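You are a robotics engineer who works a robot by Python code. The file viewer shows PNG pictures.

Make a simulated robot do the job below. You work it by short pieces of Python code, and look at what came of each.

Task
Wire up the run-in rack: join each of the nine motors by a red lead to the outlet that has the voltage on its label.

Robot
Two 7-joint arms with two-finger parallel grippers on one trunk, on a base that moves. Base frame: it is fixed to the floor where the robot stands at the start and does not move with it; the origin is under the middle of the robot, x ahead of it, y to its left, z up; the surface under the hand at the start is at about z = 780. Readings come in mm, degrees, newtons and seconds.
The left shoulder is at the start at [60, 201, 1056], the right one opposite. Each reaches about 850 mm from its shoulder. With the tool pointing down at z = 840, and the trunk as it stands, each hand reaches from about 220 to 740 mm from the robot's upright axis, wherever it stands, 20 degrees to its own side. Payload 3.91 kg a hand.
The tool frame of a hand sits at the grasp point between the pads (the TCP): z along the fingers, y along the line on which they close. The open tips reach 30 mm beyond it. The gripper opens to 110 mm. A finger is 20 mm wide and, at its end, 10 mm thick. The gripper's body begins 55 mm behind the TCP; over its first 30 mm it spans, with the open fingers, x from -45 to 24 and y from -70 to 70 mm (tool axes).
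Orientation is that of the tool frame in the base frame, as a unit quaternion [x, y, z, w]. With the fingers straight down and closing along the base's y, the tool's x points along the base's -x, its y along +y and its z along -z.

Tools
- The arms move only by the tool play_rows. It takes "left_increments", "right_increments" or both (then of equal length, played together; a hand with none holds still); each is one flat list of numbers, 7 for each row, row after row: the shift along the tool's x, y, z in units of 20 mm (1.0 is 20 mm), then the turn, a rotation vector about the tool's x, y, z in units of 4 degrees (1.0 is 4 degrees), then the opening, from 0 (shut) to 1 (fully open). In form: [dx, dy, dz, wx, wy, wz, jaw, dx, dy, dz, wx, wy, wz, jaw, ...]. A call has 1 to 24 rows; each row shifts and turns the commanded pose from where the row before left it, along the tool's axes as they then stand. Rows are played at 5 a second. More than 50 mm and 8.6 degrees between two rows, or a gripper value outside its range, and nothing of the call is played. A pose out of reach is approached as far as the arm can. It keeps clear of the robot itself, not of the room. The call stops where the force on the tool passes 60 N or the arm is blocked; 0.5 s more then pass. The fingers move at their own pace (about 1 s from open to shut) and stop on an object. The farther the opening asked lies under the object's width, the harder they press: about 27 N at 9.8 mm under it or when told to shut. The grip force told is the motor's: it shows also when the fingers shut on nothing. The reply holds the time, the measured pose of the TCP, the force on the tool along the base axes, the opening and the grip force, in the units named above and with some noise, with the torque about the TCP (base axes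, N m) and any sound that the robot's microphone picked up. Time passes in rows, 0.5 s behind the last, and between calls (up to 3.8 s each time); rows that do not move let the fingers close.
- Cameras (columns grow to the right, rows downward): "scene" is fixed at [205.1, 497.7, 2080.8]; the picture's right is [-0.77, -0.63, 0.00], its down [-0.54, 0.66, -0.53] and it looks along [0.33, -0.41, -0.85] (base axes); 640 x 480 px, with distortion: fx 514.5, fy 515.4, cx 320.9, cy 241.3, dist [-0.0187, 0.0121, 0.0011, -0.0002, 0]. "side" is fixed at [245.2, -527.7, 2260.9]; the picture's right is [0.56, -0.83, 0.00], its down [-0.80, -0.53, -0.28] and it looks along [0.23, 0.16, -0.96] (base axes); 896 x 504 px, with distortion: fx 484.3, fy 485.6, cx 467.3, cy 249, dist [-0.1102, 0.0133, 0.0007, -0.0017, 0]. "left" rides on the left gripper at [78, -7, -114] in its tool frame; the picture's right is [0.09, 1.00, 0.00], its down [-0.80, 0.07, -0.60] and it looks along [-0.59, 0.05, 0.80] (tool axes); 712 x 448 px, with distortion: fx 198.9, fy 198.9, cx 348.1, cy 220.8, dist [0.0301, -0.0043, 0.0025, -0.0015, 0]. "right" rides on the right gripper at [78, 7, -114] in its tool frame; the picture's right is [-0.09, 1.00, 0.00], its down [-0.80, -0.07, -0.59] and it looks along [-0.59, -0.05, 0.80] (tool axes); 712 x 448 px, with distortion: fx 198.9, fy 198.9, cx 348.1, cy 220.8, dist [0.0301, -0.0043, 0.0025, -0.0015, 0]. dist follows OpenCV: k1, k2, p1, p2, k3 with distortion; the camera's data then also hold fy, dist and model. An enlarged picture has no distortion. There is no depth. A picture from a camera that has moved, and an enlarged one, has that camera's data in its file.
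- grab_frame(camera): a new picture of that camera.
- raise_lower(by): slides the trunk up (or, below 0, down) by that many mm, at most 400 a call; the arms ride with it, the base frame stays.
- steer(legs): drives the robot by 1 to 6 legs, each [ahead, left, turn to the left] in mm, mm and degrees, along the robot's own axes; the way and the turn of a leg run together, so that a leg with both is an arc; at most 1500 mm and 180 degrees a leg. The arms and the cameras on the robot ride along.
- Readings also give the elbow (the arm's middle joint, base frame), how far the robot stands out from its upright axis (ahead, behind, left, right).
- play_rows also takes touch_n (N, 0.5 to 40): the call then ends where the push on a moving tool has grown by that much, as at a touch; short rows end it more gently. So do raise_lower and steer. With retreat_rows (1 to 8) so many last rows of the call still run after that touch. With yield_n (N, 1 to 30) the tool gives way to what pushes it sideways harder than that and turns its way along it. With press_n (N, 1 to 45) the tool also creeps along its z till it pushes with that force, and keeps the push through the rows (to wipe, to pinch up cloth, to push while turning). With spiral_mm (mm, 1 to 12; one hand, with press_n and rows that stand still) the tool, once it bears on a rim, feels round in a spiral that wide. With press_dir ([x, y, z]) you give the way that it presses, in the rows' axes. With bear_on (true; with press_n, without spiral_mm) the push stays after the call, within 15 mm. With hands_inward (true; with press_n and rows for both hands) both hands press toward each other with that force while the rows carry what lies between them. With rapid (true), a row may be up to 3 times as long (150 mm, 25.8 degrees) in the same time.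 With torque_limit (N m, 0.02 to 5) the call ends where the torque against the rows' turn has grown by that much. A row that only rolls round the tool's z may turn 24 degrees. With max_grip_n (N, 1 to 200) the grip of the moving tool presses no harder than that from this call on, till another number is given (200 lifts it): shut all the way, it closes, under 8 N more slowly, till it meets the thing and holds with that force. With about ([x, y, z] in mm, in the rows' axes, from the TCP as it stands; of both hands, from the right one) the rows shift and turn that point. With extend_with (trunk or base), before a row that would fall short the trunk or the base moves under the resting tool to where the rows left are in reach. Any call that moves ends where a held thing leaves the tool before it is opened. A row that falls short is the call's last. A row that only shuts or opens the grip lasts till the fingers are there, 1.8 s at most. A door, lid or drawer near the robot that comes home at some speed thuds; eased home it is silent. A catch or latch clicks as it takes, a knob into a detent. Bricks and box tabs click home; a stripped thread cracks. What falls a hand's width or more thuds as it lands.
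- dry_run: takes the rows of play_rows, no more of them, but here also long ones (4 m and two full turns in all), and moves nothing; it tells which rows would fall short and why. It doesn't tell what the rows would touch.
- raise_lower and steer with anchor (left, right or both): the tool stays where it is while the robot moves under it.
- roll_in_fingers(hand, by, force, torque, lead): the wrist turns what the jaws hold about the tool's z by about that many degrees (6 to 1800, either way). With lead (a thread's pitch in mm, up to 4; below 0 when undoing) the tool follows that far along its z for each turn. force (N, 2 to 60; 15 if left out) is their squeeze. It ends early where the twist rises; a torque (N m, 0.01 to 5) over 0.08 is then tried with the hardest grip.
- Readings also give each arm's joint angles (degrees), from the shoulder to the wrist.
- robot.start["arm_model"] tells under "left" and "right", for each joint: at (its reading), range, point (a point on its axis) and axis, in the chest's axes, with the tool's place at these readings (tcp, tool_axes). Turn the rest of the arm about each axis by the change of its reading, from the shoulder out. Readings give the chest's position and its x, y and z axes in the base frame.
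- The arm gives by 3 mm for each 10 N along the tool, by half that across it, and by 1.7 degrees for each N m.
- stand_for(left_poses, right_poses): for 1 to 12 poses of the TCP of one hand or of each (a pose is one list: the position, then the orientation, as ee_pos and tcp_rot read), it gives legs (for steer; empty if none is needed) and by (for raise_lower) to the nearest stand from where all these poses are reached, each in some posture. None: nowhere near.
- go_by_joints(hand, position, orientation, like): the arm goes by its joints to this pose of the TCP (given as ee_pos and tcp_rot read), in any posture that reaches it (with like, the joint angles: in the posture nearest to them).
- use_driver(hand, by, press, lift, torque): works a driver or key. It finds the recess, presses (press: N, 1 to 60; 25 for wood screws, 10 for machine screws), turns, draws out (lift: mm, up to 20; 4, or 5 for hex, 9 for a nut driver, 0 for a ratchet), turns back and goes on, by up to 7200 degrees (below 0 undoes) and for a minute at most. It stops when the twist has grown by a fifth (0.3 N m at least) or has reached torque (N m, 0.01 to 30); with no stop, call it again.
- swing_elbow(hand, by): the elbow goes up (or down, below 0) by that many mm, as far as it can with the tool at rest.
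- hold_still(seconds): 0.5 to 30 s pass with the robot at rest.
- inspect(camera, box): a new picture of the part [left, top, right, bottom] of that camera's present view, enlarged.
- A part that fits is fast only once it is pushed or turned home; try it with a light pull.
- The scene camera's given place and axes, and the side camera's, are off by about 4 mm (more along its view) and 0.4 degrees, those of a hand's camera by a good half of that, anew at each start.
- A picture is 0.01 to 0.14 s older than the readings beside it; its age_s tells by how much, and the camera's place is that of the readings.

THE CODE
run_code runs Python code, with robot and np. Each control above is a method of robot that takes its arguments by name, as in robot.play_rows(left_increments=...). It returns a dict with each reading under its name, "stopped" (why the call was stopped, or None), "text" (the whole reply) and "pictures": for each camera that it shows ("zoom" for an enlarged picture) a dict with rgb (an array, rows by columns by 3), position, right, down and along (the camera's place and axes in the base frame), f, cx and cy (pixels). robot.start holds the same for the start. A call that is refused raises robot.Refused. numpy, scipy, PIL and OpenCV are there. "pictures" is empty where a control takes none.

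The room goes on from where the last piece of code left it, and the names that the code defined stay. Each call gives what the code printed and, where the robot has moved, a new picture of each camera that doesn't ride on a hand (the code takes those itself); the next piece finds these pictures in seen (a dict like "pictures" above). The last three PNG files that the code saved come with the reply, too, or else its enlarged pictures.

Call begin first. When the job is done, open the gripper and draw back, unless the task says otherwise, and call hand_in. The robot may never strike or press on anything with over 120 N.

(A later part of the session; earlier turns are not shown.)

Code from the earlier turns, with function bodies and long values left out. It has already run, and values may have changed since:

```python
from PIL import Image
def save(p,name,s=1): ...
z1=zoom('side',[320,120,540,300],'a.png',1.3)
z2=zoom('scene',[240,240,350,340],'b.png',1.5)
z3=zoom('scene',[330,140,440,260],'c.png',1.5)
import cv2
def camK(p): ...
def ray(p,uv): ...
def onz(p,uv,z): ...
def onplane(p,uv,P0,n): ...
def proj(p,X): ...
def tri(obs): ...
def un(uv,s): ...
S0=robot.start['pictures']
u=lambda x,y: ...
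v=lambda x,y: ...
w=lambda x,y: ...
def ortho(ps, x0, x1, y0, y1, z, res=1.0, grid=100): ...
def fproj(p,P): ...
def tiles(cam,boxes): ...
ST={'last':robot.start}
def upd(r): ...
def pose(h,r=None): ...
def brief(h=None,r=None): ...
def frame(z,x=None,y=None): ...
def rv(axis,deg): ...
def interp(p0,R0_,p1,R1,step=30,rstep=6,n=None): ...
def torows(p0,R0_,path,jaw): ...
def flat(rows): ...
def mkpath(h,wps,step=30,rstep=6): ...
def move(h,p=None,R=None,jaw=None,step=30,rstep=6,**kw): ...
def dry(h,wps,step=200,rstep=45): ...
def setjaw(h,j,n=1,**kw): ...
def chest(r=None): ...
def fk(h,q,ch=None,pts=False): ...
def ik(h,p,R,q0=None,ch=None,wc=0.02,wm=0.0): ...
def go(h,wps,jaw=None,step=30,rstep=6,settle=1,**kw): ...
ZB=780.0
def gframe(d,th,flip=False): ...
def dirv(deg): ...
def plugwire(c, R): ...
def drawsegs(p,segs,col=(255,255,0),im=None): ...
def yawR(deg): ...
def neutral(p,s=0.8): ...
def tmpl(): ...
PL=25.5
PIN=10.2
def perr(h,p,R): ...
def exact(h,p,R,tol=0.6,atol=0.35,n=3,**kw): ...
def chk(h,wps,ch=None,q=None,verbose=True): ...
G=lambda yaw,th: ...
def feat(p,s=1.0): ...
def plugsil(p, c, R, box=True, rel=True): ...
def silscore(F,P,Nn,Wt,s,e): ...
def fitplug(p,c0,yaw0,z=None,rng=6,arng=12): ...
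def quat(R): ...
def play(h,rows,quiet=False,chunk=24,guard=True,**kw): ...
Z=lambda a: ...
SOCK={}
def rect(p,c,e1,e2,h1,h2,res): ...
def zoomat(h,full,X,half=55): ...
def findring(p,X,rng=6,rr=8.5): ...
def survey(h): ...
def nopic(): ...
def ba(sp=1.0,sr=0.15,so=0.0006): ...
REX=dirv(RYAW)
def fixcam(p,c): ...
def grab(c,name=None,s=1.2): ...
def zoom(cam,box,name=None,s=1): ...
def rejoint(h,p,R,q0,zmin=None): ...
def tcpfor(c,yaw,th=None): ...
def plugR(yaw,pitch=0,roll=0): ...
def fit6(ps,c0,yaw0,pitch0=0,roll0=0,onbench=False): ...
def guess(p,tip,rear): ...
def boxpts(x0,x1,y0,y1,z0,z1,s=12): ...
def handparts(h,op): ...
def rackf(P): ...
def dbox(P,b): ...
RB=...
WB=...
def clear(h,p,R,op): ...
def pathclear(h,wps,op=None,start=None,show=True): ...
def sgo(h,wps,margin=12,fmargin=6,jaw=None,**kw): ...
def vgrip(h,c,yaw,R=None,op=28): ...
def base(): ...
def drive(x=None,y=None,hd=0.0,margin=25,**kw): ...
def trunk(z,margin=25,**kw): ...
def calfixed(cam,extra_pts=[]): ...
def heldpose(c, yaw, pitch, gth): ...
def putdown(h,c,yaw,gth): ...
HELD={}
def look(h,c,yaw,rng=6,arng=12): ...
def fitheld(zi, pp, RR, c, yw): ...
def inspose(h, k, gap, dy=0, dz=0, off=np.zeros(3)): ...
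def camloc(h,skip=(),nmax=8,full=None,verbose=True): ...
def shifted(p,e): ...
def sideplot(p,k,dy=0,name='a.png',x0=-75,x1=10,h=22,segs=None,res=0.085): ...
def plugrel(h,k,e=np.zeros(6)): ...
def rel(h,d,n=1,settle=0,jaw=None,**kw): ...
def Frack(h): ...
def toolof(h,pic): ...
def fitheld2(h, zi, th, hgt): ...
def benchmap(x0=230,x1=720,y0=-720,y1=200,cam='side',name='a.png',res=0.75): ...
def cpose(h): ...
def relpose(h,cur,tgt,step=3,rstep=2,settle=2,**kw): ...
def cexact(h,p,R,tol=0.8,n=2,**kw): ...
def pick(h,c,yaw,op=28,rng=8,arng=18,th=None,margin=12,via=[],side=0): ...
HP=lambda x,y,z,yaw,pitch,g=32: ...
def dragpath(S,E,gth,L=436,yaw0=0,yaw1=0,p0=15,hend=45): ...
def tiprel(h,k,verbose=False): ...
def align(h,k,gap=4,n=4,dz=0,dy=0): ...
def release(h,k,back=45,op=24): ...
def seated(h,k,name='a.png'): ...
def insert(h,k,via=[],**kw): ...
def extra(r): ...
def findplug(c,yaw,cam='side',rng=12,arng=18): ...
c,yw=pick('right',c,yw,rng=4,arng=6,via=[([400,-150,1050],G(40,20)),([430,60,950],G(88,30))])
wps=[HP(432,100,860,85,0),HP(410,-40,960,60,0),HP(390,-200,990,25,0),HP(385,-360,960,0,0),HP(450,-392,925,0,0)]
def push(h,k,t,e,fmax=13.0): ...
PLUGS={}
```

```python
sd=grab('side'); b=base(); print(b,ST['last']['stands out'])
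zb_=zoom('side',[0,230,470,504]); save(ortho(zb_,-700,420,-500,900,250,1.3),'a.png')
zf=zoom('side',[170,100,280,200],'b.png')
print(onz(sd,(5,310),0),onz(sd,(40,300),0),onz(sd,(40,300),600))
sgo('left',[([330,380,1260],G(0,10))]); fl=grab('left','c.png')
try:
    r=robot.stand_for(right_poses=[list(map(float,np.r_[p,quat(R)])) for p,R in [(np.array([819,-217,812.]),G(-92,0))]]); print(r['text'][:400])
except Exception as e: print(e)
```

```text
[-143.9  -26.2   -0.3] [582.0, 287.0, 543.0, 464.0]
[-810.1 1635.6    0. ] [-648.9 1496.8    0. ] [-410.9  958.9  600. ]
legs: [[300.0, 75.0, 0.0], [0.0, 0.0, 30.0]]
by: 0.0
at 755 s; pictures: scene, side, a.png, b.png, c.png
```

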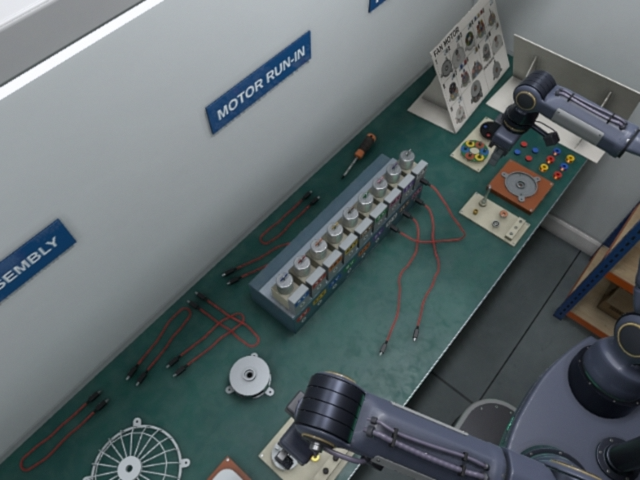

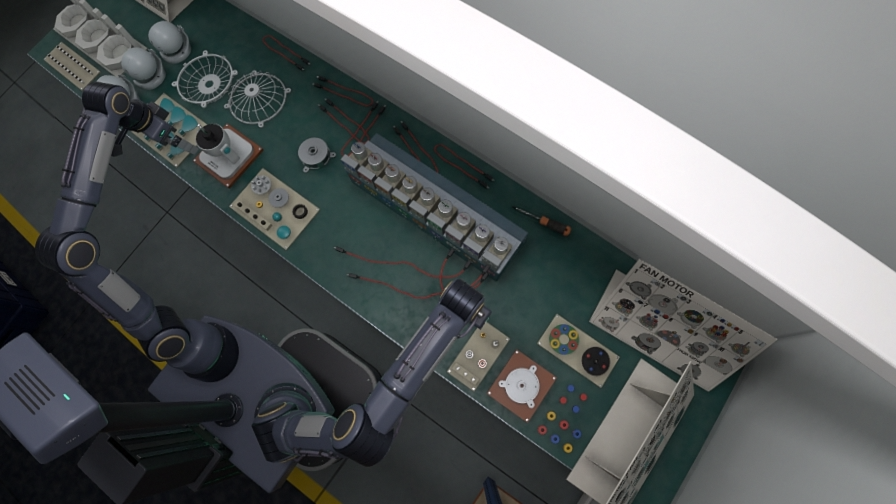

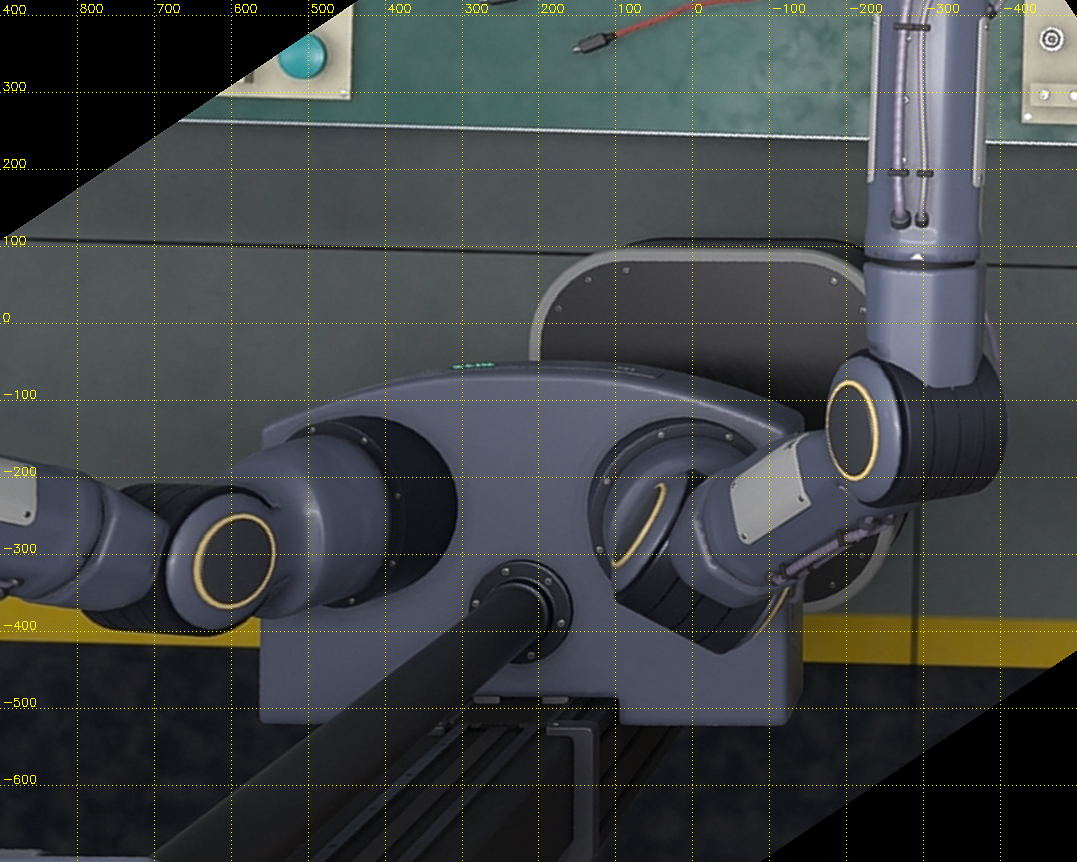

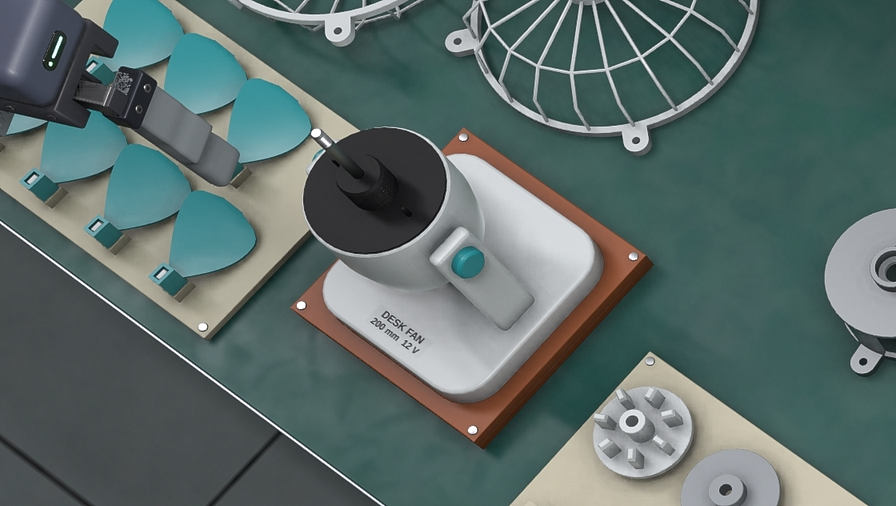

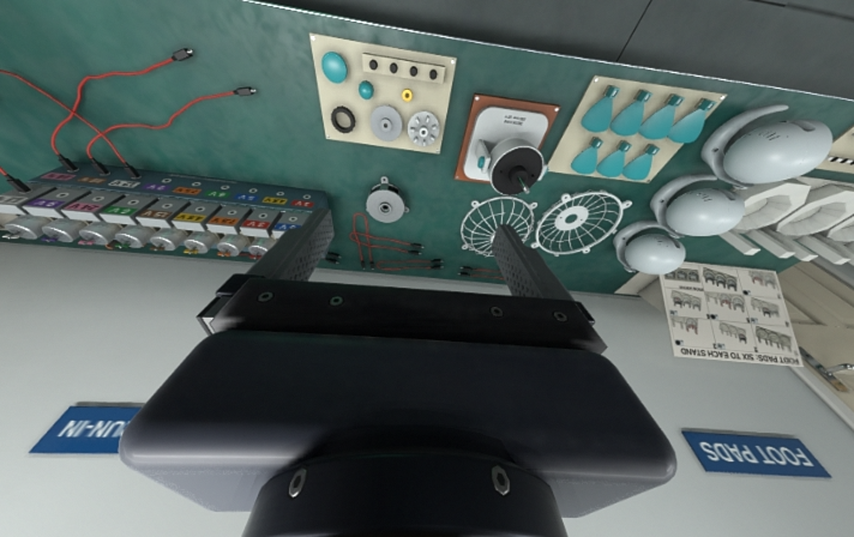

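```python
print('fan tip',tri([(zf,(317,133)),(fl,un((527,189),1.2))]))
sgo('right',[([380,-200,1080],G(0,0))],jaw=26/110)
sgo('left',[([380,250,1230],G(-45,20)),([380,90,1170],G(-90,62))],settle=4); brief()
def outline(name):
    fl=grab('left'); tp,tR=cpose('right'); c=tp-tR[:,2]*120; z=zoomat('left',fl,c,130)
    vd=c-camK(z)[3]; ax=tR[:,0] if abs(vd@tR[:,0])<abs(vd@tR[:,1]) else tR[:,1]
    res=0.5; im=rect(z,c,ax,tR[:,2],140,165,res).astype(float); im=(255*(im/255)**0.6).astype(np.uint8).copy()
    for a in range(-120,121,20):
        i=int((a+140)/res); im[::5,i]=(255,255,0); cv2.putText(im,str(a),(i-12,12),0,.4,(255,255,0),1)
    for zz in range(-280,41,40):
        j=int((zz+285)/res); im[j,::5]=(255,255,0); cv2.putText(im,str(zz),(0,j-2),0,.4,(255,255,0),1)
    print(tR.T@(camK(z)[3]-tp)); return im
i1=outline(0)
sgo('right',[([380,-200,1080],G(-90,0))],settle=4)
i2=outline(0); save(np.concatenate([i1,i2],1),'a.png')
```

```text
fan tip (array([423.6, 578. , 982.7]), array([3.7, 3.7]))
left t=762 p [ 379.7   89.8 1167.2] z [-0.004 -0.885 -0.466] x [-0.001  0.466 -0.885] F [-0.3  0.2 -0.4] open 110.0 grip 0.1 q [   8   28    7   78   40   79 -101] stop: None
right t=762 p [ 380.8 -199.  1081.8] z [ 0.002  0.    -1.   ] x [-1.    -0.002 -0.002] F [-0.7 -0.5  0.5] open 25.9 grip 0.0 q [ 11  36  38  77 -40  84  31] stop: None
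[  4.8 427.8 -72.3]
[429.3  -8.1 -72.4]
at 766 s; pictures: scene, side, a.png
```

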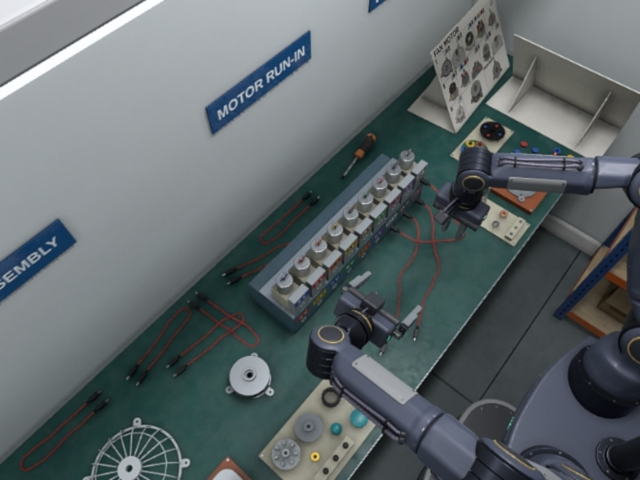

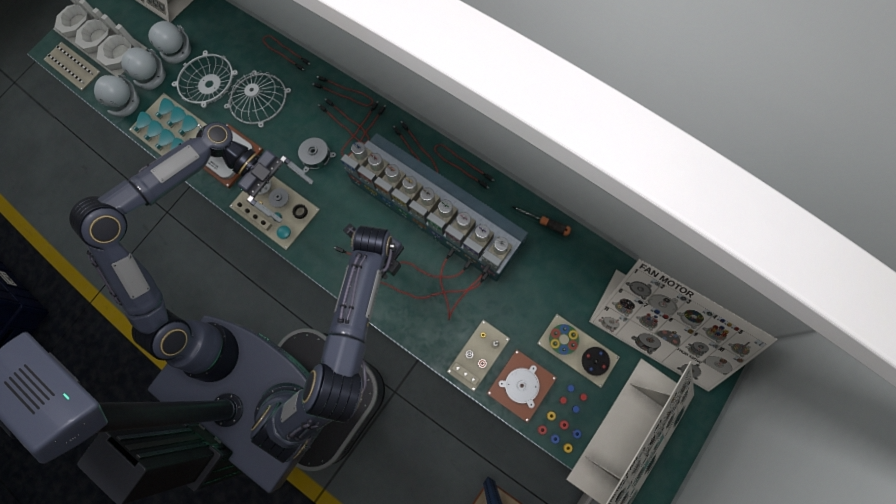

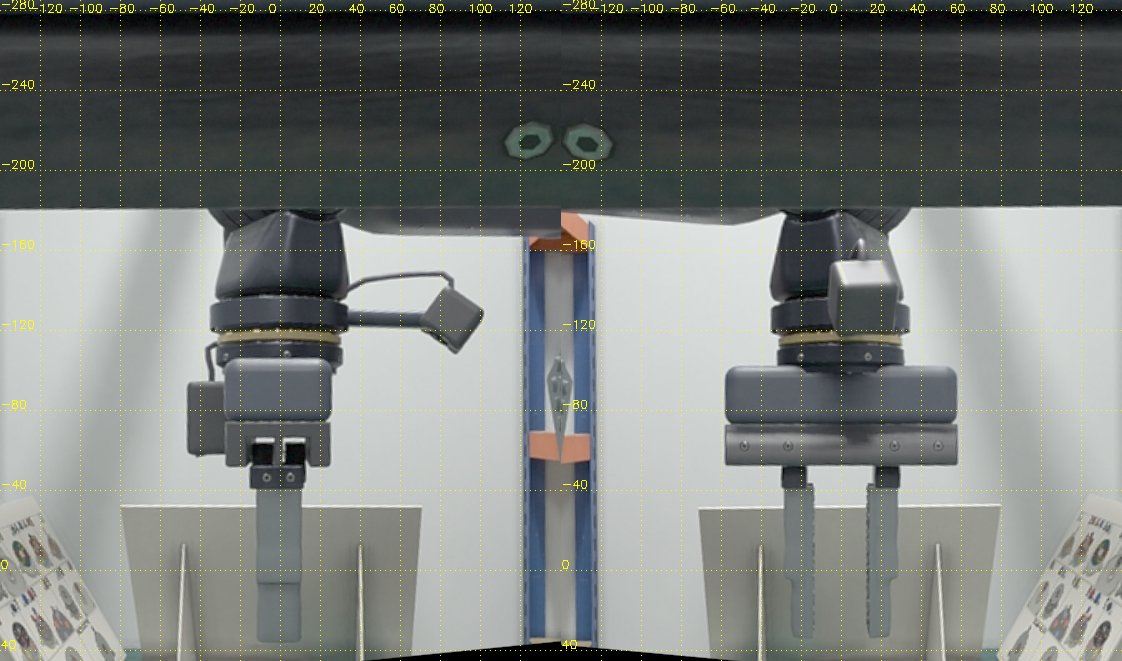

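```python
def handparts(h,op):
    s=7 if h=='right' else -7; o=op/2
    ring=np.array([(r_*np.cos(a),r_*np.sin(a),z) for a in np.radians(np.arange(0,360,20)) for r_,z in [(36,-105),(36,-120),(36,-135),(36,-150),(36,-165),(46,-180),(55,-195),(55,-215),(46,-235),(30,-250)]])
    camc=np.array([86,s,-125.]); dirs=boxpts(-1,1,-1,1,-1,1,0.7); dirs/=np.linalg.norm(dirs,axis=1)[:,None]
    return {'finger':np.r_[boxpts(-10,10,o,o+10,5,30,7),boxpts(-10,10,-o-10,-o,5,30,7),boxpts(-12,12,o,o+15,-55,3),boxpts(-12,12,-o-15,-o,-55,3)],
      'body':np.r_[boxpts(-25,25,-56,56,-102,-53),boxpts(-46,0,-24,24,-94,-57)],
      'wrist':ring,'camera':np.r_[camc+dirs*23,boxpts(30,80,-8,8,-150,-120)]}
WB['fan stand']=(320,515,480,640,780,830); WB['fan head']=(350,480,500,640,780,990)
z1c=fixcam(z1,'side'); z2c=fixcam(z2,'scene'); z3c=fixcam(z3,'scene')
for nm,o in [('BL',[(z1c,v(388,52)),(z2c,u(147,317))]),('BR',[(z1c,v(938,414)),(z3c,u(461,83))]),('motor',[(z1c,v(318,95)),(z2c,u(400,261))])]:
    X,e=tri(o); print(nm,rackf(X[None])[0],e)
sc0=fixcam(S0['scene'],'scene'); print('wall foot',rackf(np.array([onz(sc0,uv,780) for uv in [(3,462),(130,344),(250,235),(400,97)]])))
def armclear(h,q,ch=None):
    p,R,P=fk(h,q,ch,True); out=[]
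    for nm,a,b,r_ in [('forearm',P[3],P[5],45),('upper',P[1],P[3],55)]:
        Q=a+np.linspace(0,1,25)[:,None]*(b-a); Qr=rackf(Q)
        for k,bb in RB.items(): out.append((dbox(Qr,bb).min()-r_,nm,k))
        for k,bb in WB.items(): out.append((dbox(Q,bb).min()-r_,nm,k))
    return sorted(out)[:2]
def chat(x,y,hd,z): return (np.array([x,y,z],float),rv([0,0,1],hd))
def fmt(L): return ', '.join('%s/%s %.0f'%(a,b,d) for d,a,b in L)
for k,by in [('B2',300),('C2',230),('D1',200),('E2',-40),('F2',-150),('A2',640)]:
    c,yw,s=PLUGS[k]; p,R=tcpfor(c,yw); L=[x for x in sorted(clear('right',p,R,28)) if x[1:]!=('finger','bench')][:2]
    ch=chat(20,by,90,1140); best=None
    for q7 in (-100,0,100):
        q,e,m=ik('right',p,R,q0=[90,55,0,45,0,60,q7],ch=ch,wm=1)
        if best is None or (e<1,m)>(best[1]<1,best[2]): best=(q,e,m)
    print(k,fmt(L),'|',np.round(best[0]),'err %.0f'%best[1],fmt(armclear('right',best[0],ch)))
```

```text
BL [158.2 291.2 877.5] [0.4 0.4]
BR [ 158.5 -290.5  878. ] [0.3 0.3]
motor [ 55.5 255.  994. ] [0.1 0.1]
wall foot [[ 318.   977.1  780. ]
 [ 318.9  595.2  780. ]
 [ 314.3  144.5  780. ]
 [ 313.1 -621.7  780. ]]
B2 wrist/wall 16, body/wall 23 | [  92.   71.   10.   29.   23.   69. -111.] err 0 forearm/wall 27, upper/fan head 153
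C2 body/fan motor 29, camera/fan motor 46 | [  93.   53.    7.   70.   43.   40. -117.] err 0 forearm/motors 109, forearm/fan motor 114
D1 finger/wall 33, camera/fan motor 34 | [ 87.  54.  -6.  69.  54.   8. -54.] err 0 forearm/motors 78, forearm/rack 100
E2 camera/rack -3, body/rack -2 | [  91.   59.    3.   55.   43.   42. -101.] err 0 forearm/motors 25, forearm/rack 61
F2 body/wall 13, wrist/wall 15 | [ 83.  69. -25.  34. -10.  61. 102.] err 0 forearm/wall 24, forearm/motors 27
A2 body/wall 13, wrist/wall 13 | [ 85.  76. -22.  17. -12.  73. 104.] err 0 forearm/wall 23, upper/fan head 90
at 766 s; pictures: none, as the robot has not moved
```

```python
def turn(hd,**kw):
    b=base(); d=hd-b[2]
    for h in ('left','right'):
        if kw.get('anchor') in (h,'both'): continue
        p,R=pose(h); c=np.r_[b[:2],0]
        w=[(c+rv([0,0,1],d*t)@(p-c),rv([0,0,1],d*t)@R) for t in np.linspace(0,1,10)[1:]]
        L=pathclear(h,w,show=False); assert L[0][0]>40,L[:2]
    r=upd(robot.steer(legs=[[0.,0.,float(d)]],**kw)); print('base',r['robot x, y, heading'],extra(r))
    if r['stopped']: raise RuntimeError(r['stopped'])
def drive(x=None,y=None,margin=25,**kw):
    b=base(); d=np.array([(b[0] if x is None else x)-b[0],(b[1] if y is None else y)-b[1],0])
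    for h in ('left','right'):
        if kw.get('anchor') in (h,'both'): continue
        p,R=pose(h); L=pathclear(h,[(p+d,R)],show=False)
        if L[0][0]<margin: raise RuntimeError('drive: %s %s'%(h,L[:2]))
    dl=rv([0,0,1],-b[2])@d
    r=upd(robot.steer(legs=[[float(dl[0]),float(dl[1]),0.]],**kw)); print('base',r['robot x, y, heading'],extra(r))
    if r['stopped']: raise RuntimeError(r['stopped'])
sgo('left',[([330,200,1200],G(-45,20)),([260,230,1180],G(0,5))],chunk=12)
sgo('right',[([330,-350,1120],G(-20,10)),([150,-600,1100],G(-60,15))],chunk=12); brief()
trunk(1140)
drive(y=200)
turn(90); brief(); print(ST['last']['stands out'])
```

```text
left t=777 p [ 261.4  228.  1182.4] z [ 0.088  0.002 -0.996] x [-0.996 -0.004 -0.088] F [ 0.7  0.  -0.6] open 110.0 grip 0.1 q [-15   3  -6  92 -20  84  11] stop: None
right t=777 p [ 150.6 -601.5 1098.4] z [ 0.133 -0.221 -0.966] x [-0.48   0.838 -0.258] F [ 1.2 -0.9 -0.2] open 25.9 grip 0.1 q [ 53   0   4  94 -18  57  16] stop: None
chest [-139.7, -26.0, 1138.7] 
base [-138.9, 204.5, -0.4] 
base [-140.7, 206.7, 90.1] 
left t=784 p [-395.6  605.5 1245.4] z [ 0.001  0.089 -0.996] x [ 0.007 -0.996 -0.089] F [ 0.5  0.  -0.5] open 110.0 grip 0.1 q [-17   2  -8  92 -20  84  11] stop: None
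right t=784 p [ 431.8  499.1 1163.4] z [ 0.227  0.133 -0.965] x [-0.835 -0.483 -0.263] F [ 0.4 -0.5  0.5] open 25.9 grip 0.0 q [ 53  -1   5  94 -18  57  16] stop: None
[440.0, 287.0, 379.0, 608.0]
at 784 s; pictures: scene, side
```

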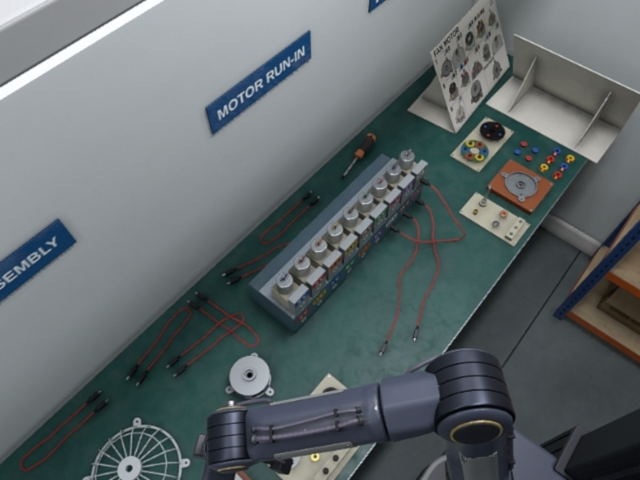

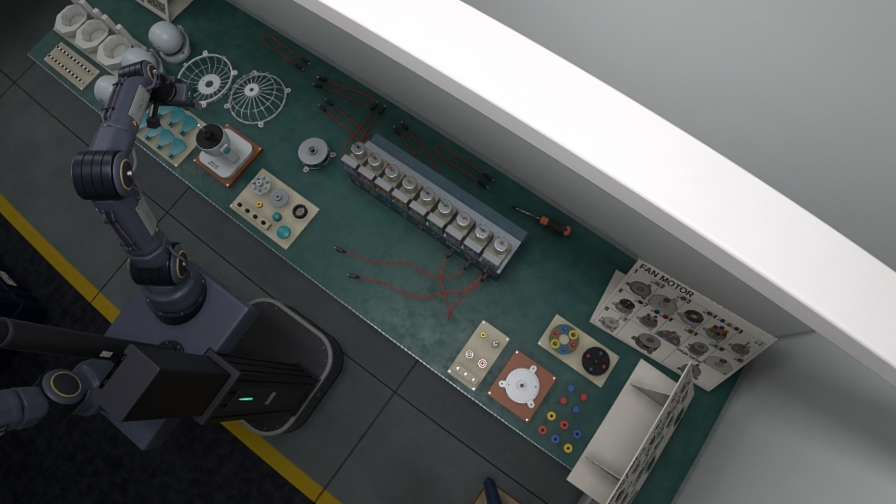

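```python
sgo('right',[([480,450,1060],G(40,15))])
drive(y=290); drive(x=15)
c,yw,s=PLUGS['B2']
sgo('right',[([720,450,960],G(80,25)),tcpfor(c+[-40,0,70],yw)],settle=3,chunk=12); brief('right'); print(fmt(armclear('right',ST['last']['right_joint angles'])))
zg,c2,yw2,s=look('right',c,yw,10,6); print(c2-c,yw2-yw,s); grab('right','a.png');
```

```text
base [-140.3, 289.1, 89.6] 
base [12.1, 289.4, 89.7] 
right t=793 p [775.6 473.3 881.7] z [-0.082  0.519 -0.851] x [ 0.138 -0.84  -0.525] F [ 0.  -0.5  0.5] open 25.9 grip 0.0 q [  95   54   17   53   20   61 -110] stop: None
forearm/wall 67, upper/fan head 186
[0.7 0.8 0. ] 0.1281953072056723 0.6296227792217851
at 793 s; pictures: scene, side, a.png
```

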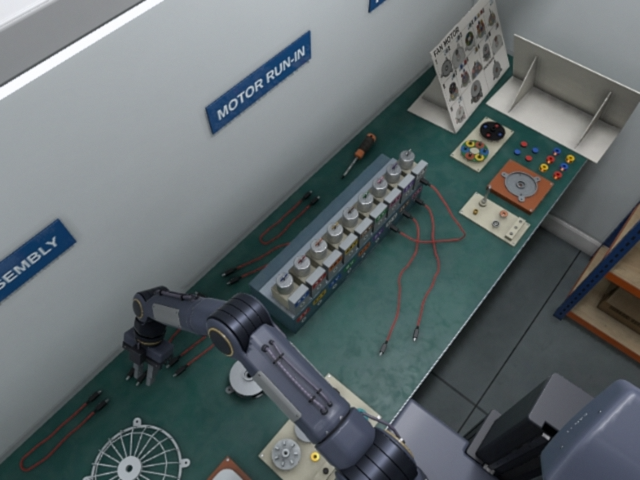

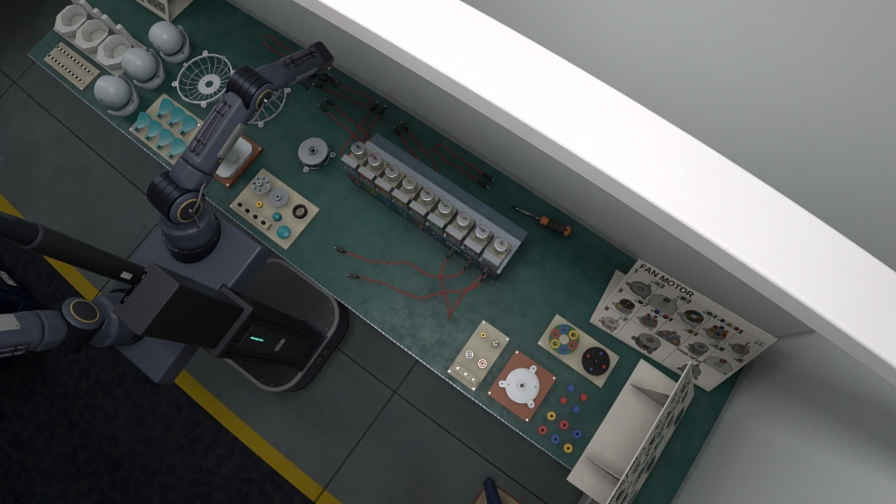

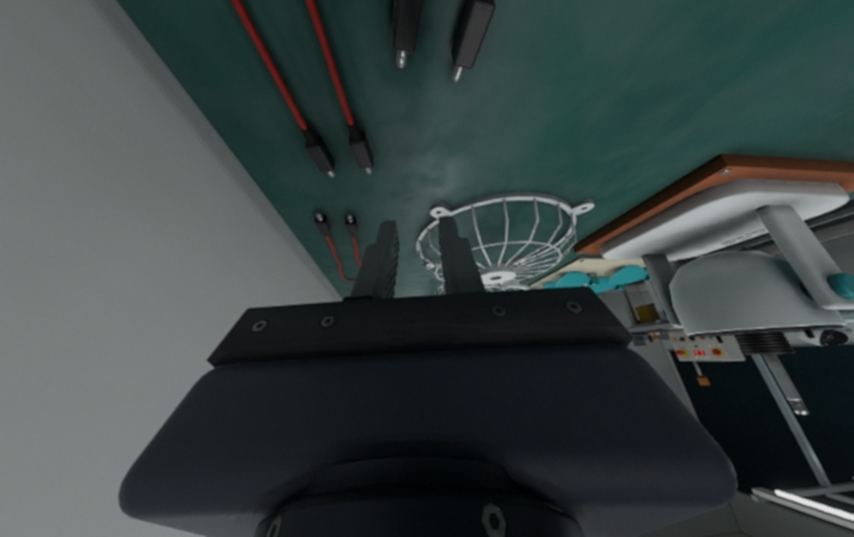

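```python
c,yw=pick('right',c2,yw2,rng=2,arng=0)
print(fmt(armclear('right',ST['last']['right_joint angles'])))
wps=[HP(802,484,880,92,0),HP(795,470,1030,55,0),HP(810,445,1180,20,2),HP(820,420,1305,0,6)]
chk('right',wps); sgo('right',wps,step=16,rstep=4,chunk=10); brief('right')
drive(x=-310); brief('right')
zoom('scene',[120,260,400,480],'b.png',1.2);
```

```text
plug [813.2 490.9 785.8] 99.7 0.59
again [813.3 487.8 785.8] 100.0 0.61
  > stopped in row 7 (right hand): the force on the tool changed by as much as was asked; the commanded pose now lies on the row's line, as far along as the tool got
touch tcp z 810.6 [-1.2  0.3  1.3]
right t=804 p [815.2 471.  830.1] z [-0.091  0.523 -0.848] x [ 0.15  -0.834 -0.531] F [0.5 0.1 0.6] open 10.7 grip 26.6 q [  92   70   15   26   18   71 -108] stop: None
z at grip 812.0 held [-1.6 -0.1 30.7] fit 0.56 [ 2.7 -0.1]
forearm/wall 25, upper/fan head 161
margin 35 at 1/11 [  94.   53.   13.   48.   24.   62. -104.] end [ 61.   9. -21.  52.  -6.  62.  10.]
right t=827 p [ 800.8  420.5 1330.9] z [ 0.613 -0.004 -0.79 ] x [-0.79  -0.001 -0.613] F [ 0.5 -0.5  0.1] open 10.7 grip 27.0 q [ 70   8  -9  52 -10  63  12] stop: None
base [-313.4, 287.6, 90.4] 
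right t=829 p [ 478.6  421.7 1331.2] z [ 0.613  0.    -0.79 ] x [-0.79  -0.006 -0.613] F [ 0.1  0.2 -0.6] open 10.7 grip 27.1 q [ 70   8  -9  52 -10  63  12] stop: None
at 830 s; pictures: scene, side, a.png, b.png
```

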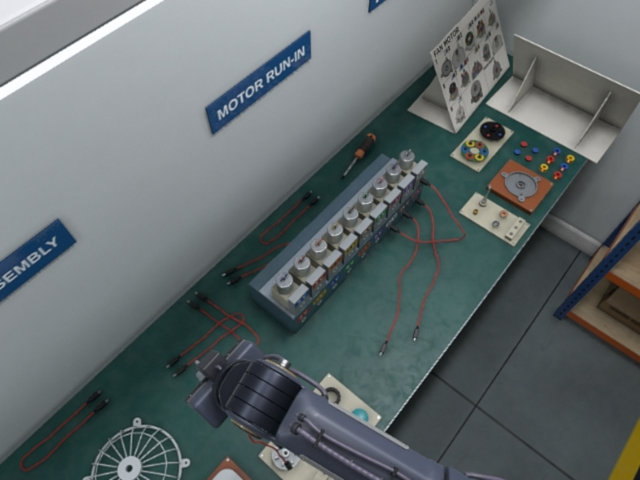

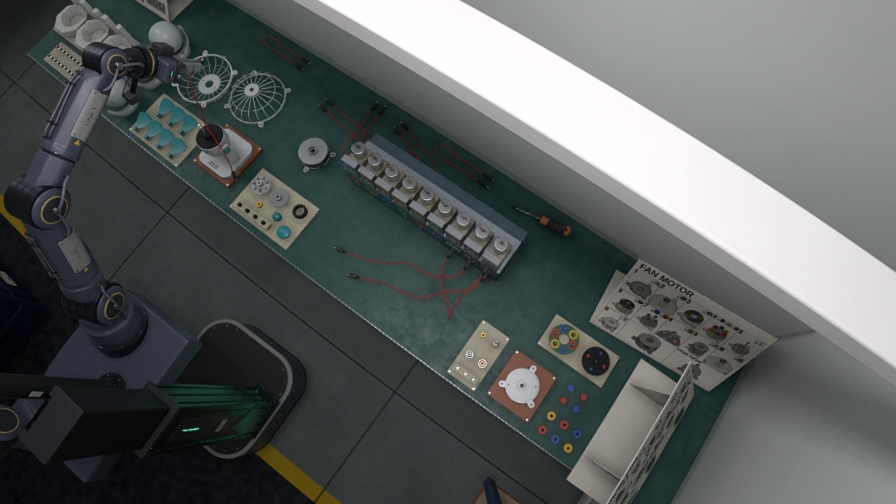

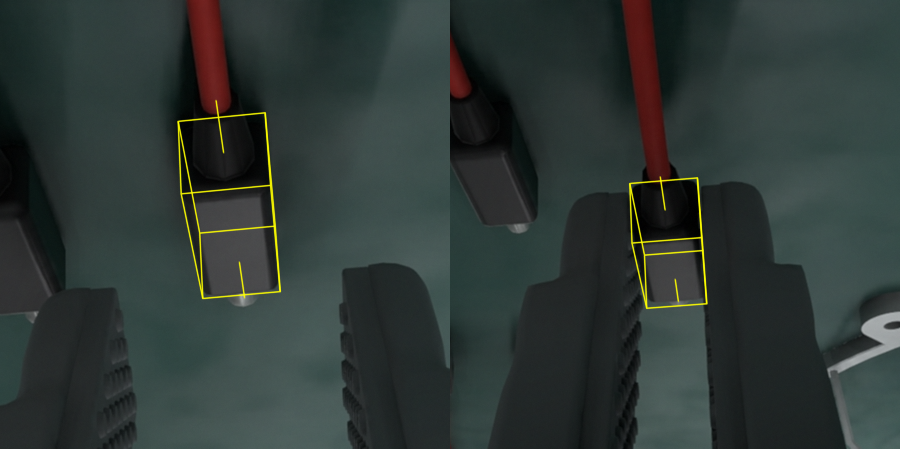

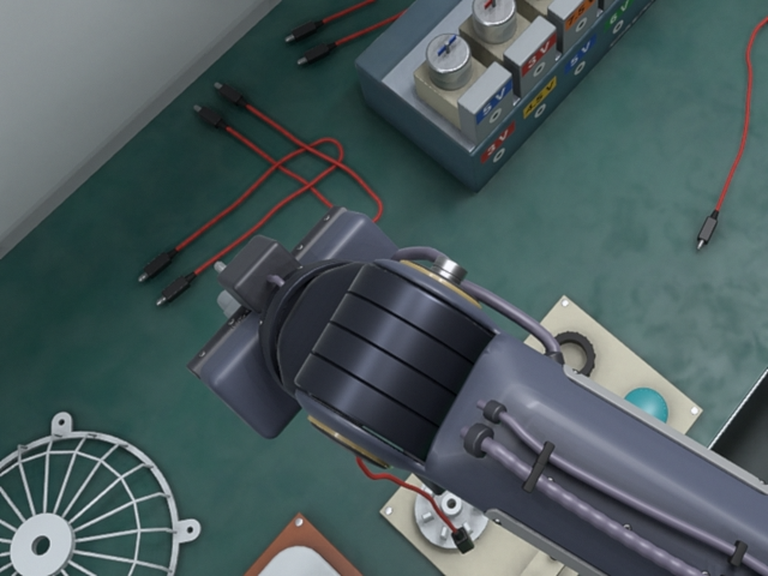

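```python
def lay(h,S,E,L=436,g=32,hend=45,p0=10):
    sgo(h,[HP(S[0],S[1],ZB+L+45,0,p0,g)],step=14,chunk=10); upd(robot.hold_still(seconds=4))
    zoom('side',[230,110,420,280],'c.png')
    wps=dragpath(S,E,g,L=L,p0=p0,hend=hend); chk(h,wps)
    sgo(h,wps,step=14,chunk=12); brief(h)
sgo('right',[HP(520,400,1300,0,8)])
drive(y=-30)
print(dry('right',[HP(520,265,1260,0,10)]+dragpath((520,265),(510,-202),32,p0=10)+[inspose('right','O5',-10)]))
lay('right',(520,265),(510,-202))
benchmap(y0=-500,y1=280,name='b.png');
```

```text
base [-306.8, -28.9, 90.0] 
every row is in reach
margin 27 at 11/15 [102.  36. -14.  76.  65.  26. -68.] end [102.  57. -28.  62.  82.  36. -77.]
right t=859 p [ 491.7 -202.8  851.3] z [ 0.531 -0.001 -0.848] x [-0.848  0.004 -0.531] F [ 0.2 -0.3 -0.5] open 10.7 grip 26.9 q [122  54  14  63  35  20 -57] stop: None
at 859 s; pictures: scene, side, c.png, b.png
```

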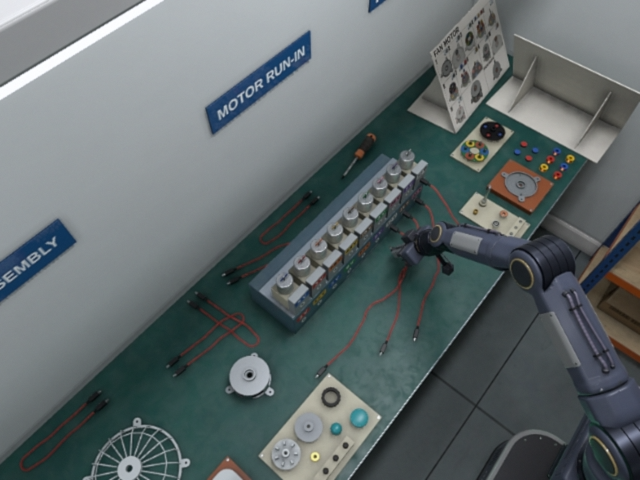

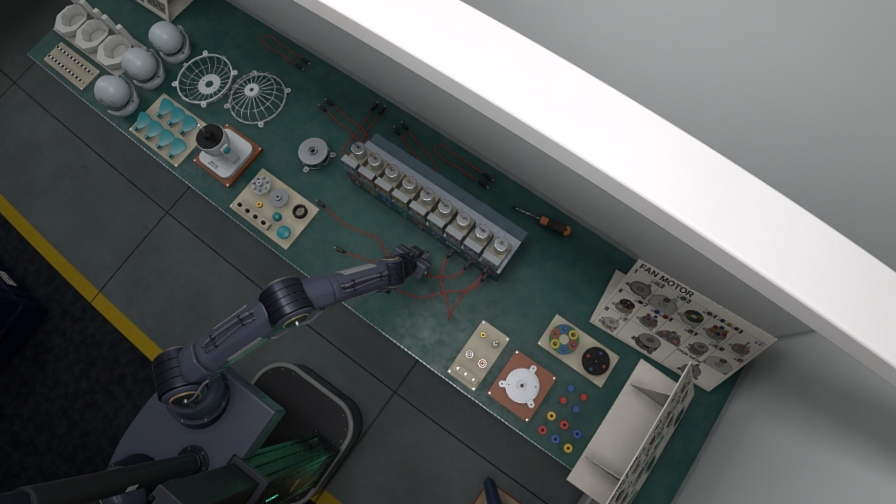

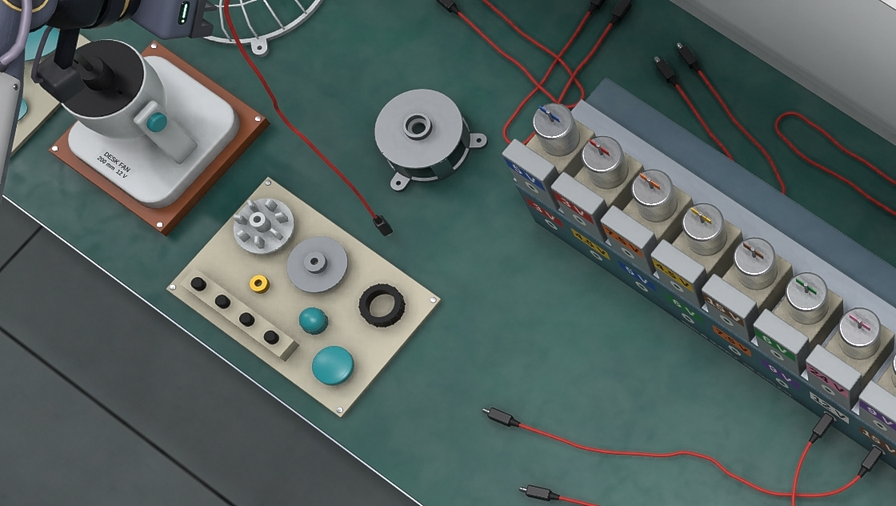

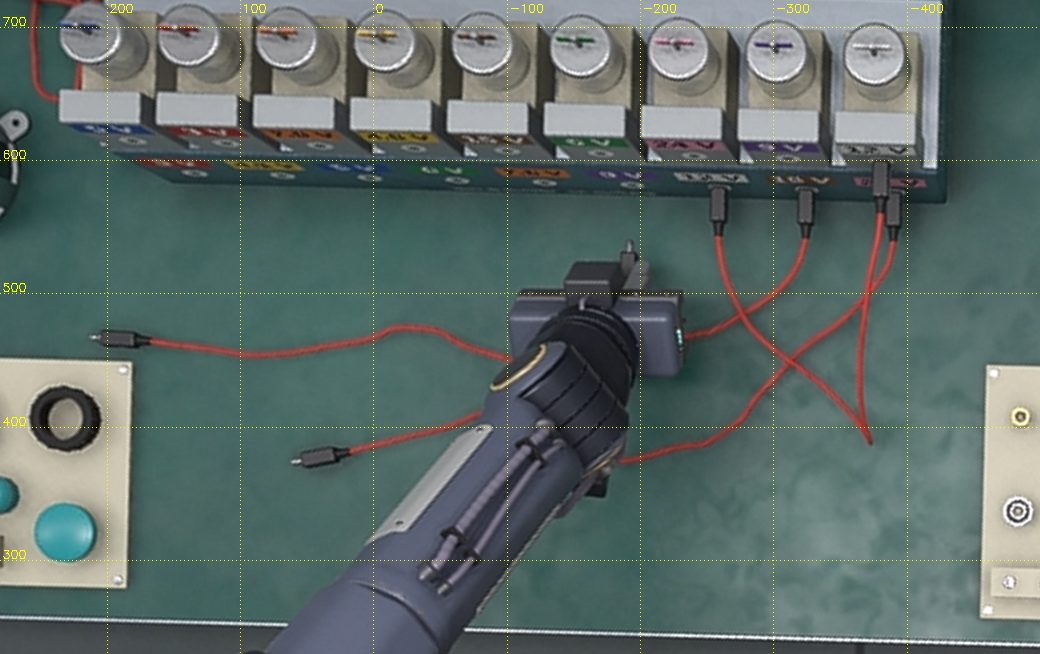

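```python
insert('right','O5')
sgo('right',[([480,-170,960],G(0,20)),([460,-50,1000],G(30,20))],chunk=12)
c,yw,s=findplug((467,185),90)
drive(y=-90)
print(dry('right',[([460,100,950],G(80,30)),tcpfor(c,yw)]))
import shutil; shutil.copy('a.png','b.png')
c,yw=pick('right',c,yw,rng=4,arng=6,via=[([460,100,950],G(80,30))])
save(np.array(Image.open('b.png')),'b.png')
```

```text
tip [-8.8  1.4  0.1] ang [ 0.  -0.2] rings 5
  tip [-4.  -1.2 -0.6] ang [ 0. -0.] rings 5
  tip [-3.6  0.2  0.2] ang [0.  0.3] rings 5
  push 0.8:-1,0,-2 2.2:-2,-1,-3 3.9:-3,0,-2 5.2:-5,-1,-2 5.6:-7,-0,-2 6.3:-10,0,0 SNAP 10.0:-9,0,-0 10.8:-8,-1,-1 10.9:-10,-1,-2 10.7:-14,1,-2
  pull test [ 2.7 -1.3 -3.2]
  O5 stands out by 1.00 mm (fit 0.56)
  side sees [465.6 187.8 785.8] 85.9 0.61
base [-307.2, -89.1, 90.0] 
every row is in reach
Traceback (most recent call last):
  File "code80", line 7, in <module>
    c,yw=pick('right',c,yw,rng=4,arng=6,via=[([460,100,950],G(80,30))])
         ~~~~^^^^^^^^^^^^^^^^^^^^^^^^^^^^^^^^^^^^^^^^^^^^^^^^^^^^^^^^^^
  File "code60", line 15, in pick
    sgo(h,via+[tcpfor(c+[0,0,40],yaw,th)],jaw=op/110,settle=3,margin=margin,chunk=12)
    ~~~^^^^^^^^^^^^^^^^^^^^^^^^^^^^^^^^^^^^^^^^^^^^^^^^^^^^^^^^^^^^^^^^^^^^^^^^^^^^^^
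  File "code46", line 43, in sgo
    if bad: raise RuntimeError('too close %s'%bad[:4])
            ^^^^^^^^^^^^^^^^^^^^^^^^^^^^^^^^^^^^^^^^^^
RuntimeError: too close [(3, 'finger', 'parts plate', 17)]
at 884 s; pictures: scene, side, a.png, b.png
```

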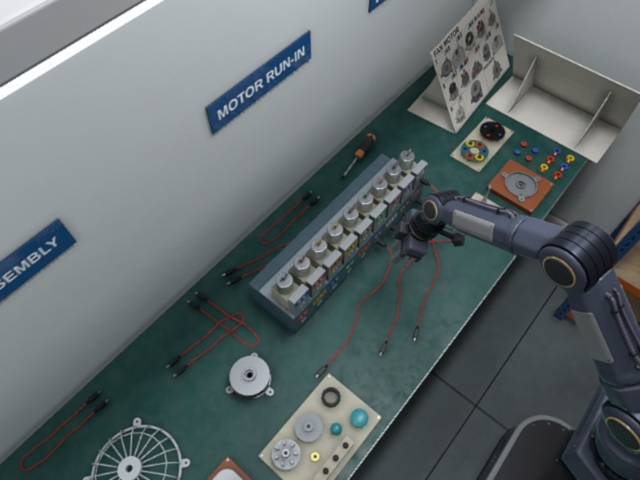

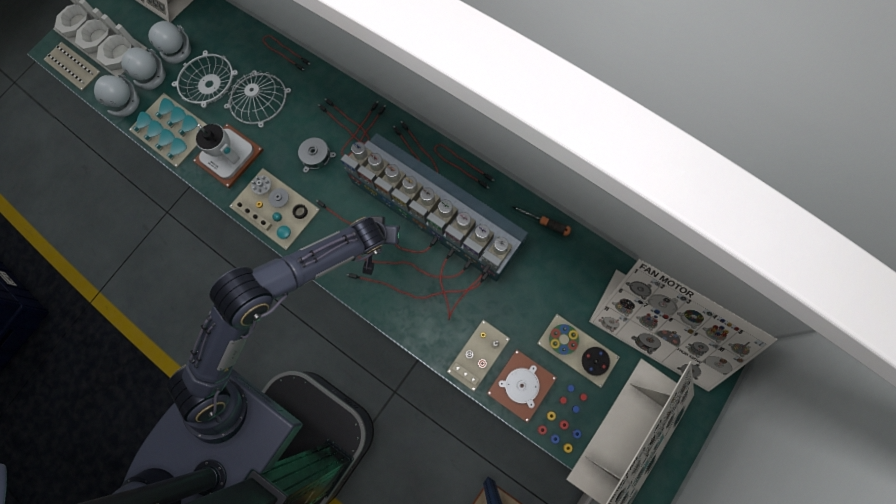

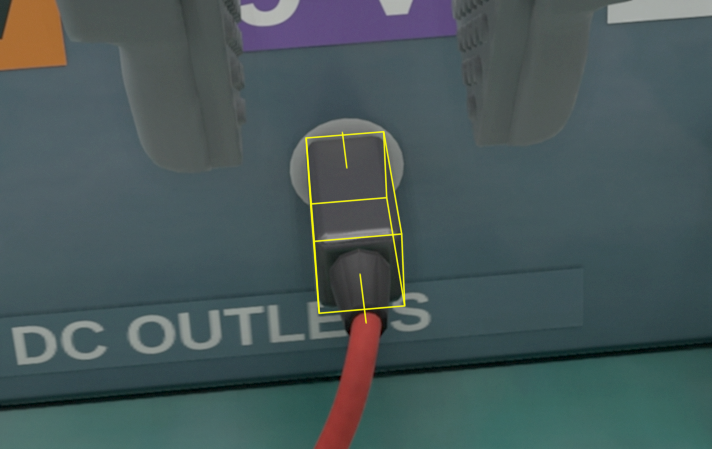

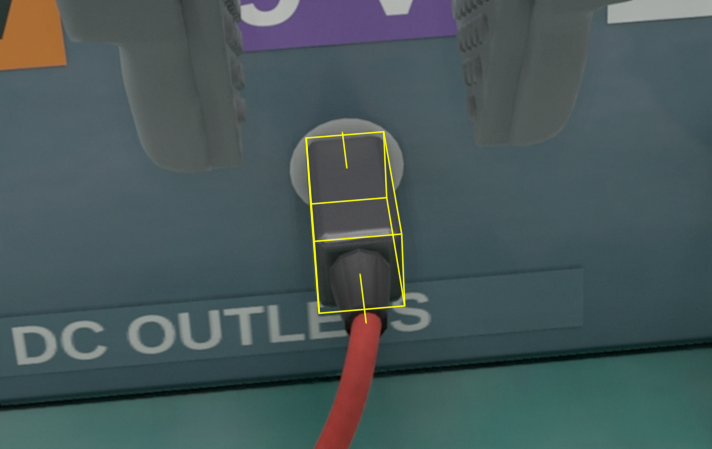

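```python
WB['parts plate']=(279,450,180,440,780,788); WB['parts']=(285,432,188,432,780,815)
def redmask(rgb):
    f=rgb.astype(float); return (f[...,0]>1.7*f[...,1]+8)&(f[...,0]>1.7*f[...,2]+8)&(f[...,0]>45)
def findcable(p,xy,rad=14,z=782.3):
    res=0.5; im=rect(p,np.array([xy[0],xy[1],z]),np.array([1.,0,0]),np.array([0,1.,0]),rad,rad,res); m=redmask(im)
    J,I=np.nonzero(m); P=np.c_[I,J]*res-rad; P=P[np.hypot(*P.T)<rad]
    if len(P)<30: raise RuntimeError('no cable')
    c=P.mean(0); w_,V=np.linalg.eigh(np.cov(P.T)); d=V[:,1]
    return np.array(xy[:2])+c,np.degrees(np.arctan2(d[1],d[0])),np.sqrt(w_)
def pinch(h,xy,yaw,op=22,th=0,via=[],margin=12):
    def tp(c,yw,dz):
        R=G(yw,th); return np.array([c[0],c[1],ZB+dz+10*np.sin(np.radians(th))])-30*R[:,2],R
    sgo(h,via+[tp(xy,yaw,45)],jaw=op/110,settle=3,chunk=12,margin=margin)
    z=zoomat(h,grab(h),np.array([xy[0],xy[1],782.]),70); c,yw,sd=findcable(z,xy); yw=yaw+((yw-yaw+90)%180-90); print('cable',c,'%.0f'%yw,sd)
    if sd[0]>3.2: save(z,'a.png'); raise RuntimeError('not one cable')
    sgo(h,[tp(c,yw,12)],settle=2,step=12,margin=margin)
    r=rel(h,[0,0,-16],n=12,touch_n=2.5,quiet=True); zz=cpose(h)[0][2]
    if zz>tp(c,yw,2.5)[0][2]: raise RuntimeError('early touch %.1f'%zz)
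    setjaw(h,0.0); rel(h,[0,0,8],n=2,settle=1); brief(h); return c,yw
c,yw=pinch('right',(459,135),83,via=[([460,60,950],G(75,5))])
p,R=pose('right'); sgo('right',[(p+[22,-55,0],R)],step=10); rel('right',[0,0,-6],n=2); setjaw('right',0.25); rel('right',[0,0,60],n=4)
sgo('right',[([470,20,920],G(88,30))])
im=benchmap(y0=-200,y1=280,name='a.png'); grab('right','b.png',1.0);
```

```text
cable [463.9 134.7] 90 [1.  7.7]
right t=894 p [464.4 135.9 819.5] z [-0.    -0.003 -1.   ] x [-0.007 -1.     0.003] F [-0.1 -0.2 -0.7] open 2.1 grip 27.0 q [ 75  61   2  43  -9  57 -70] stop: None
at 900 s; pictures: scene, side, a.png, b.png
```

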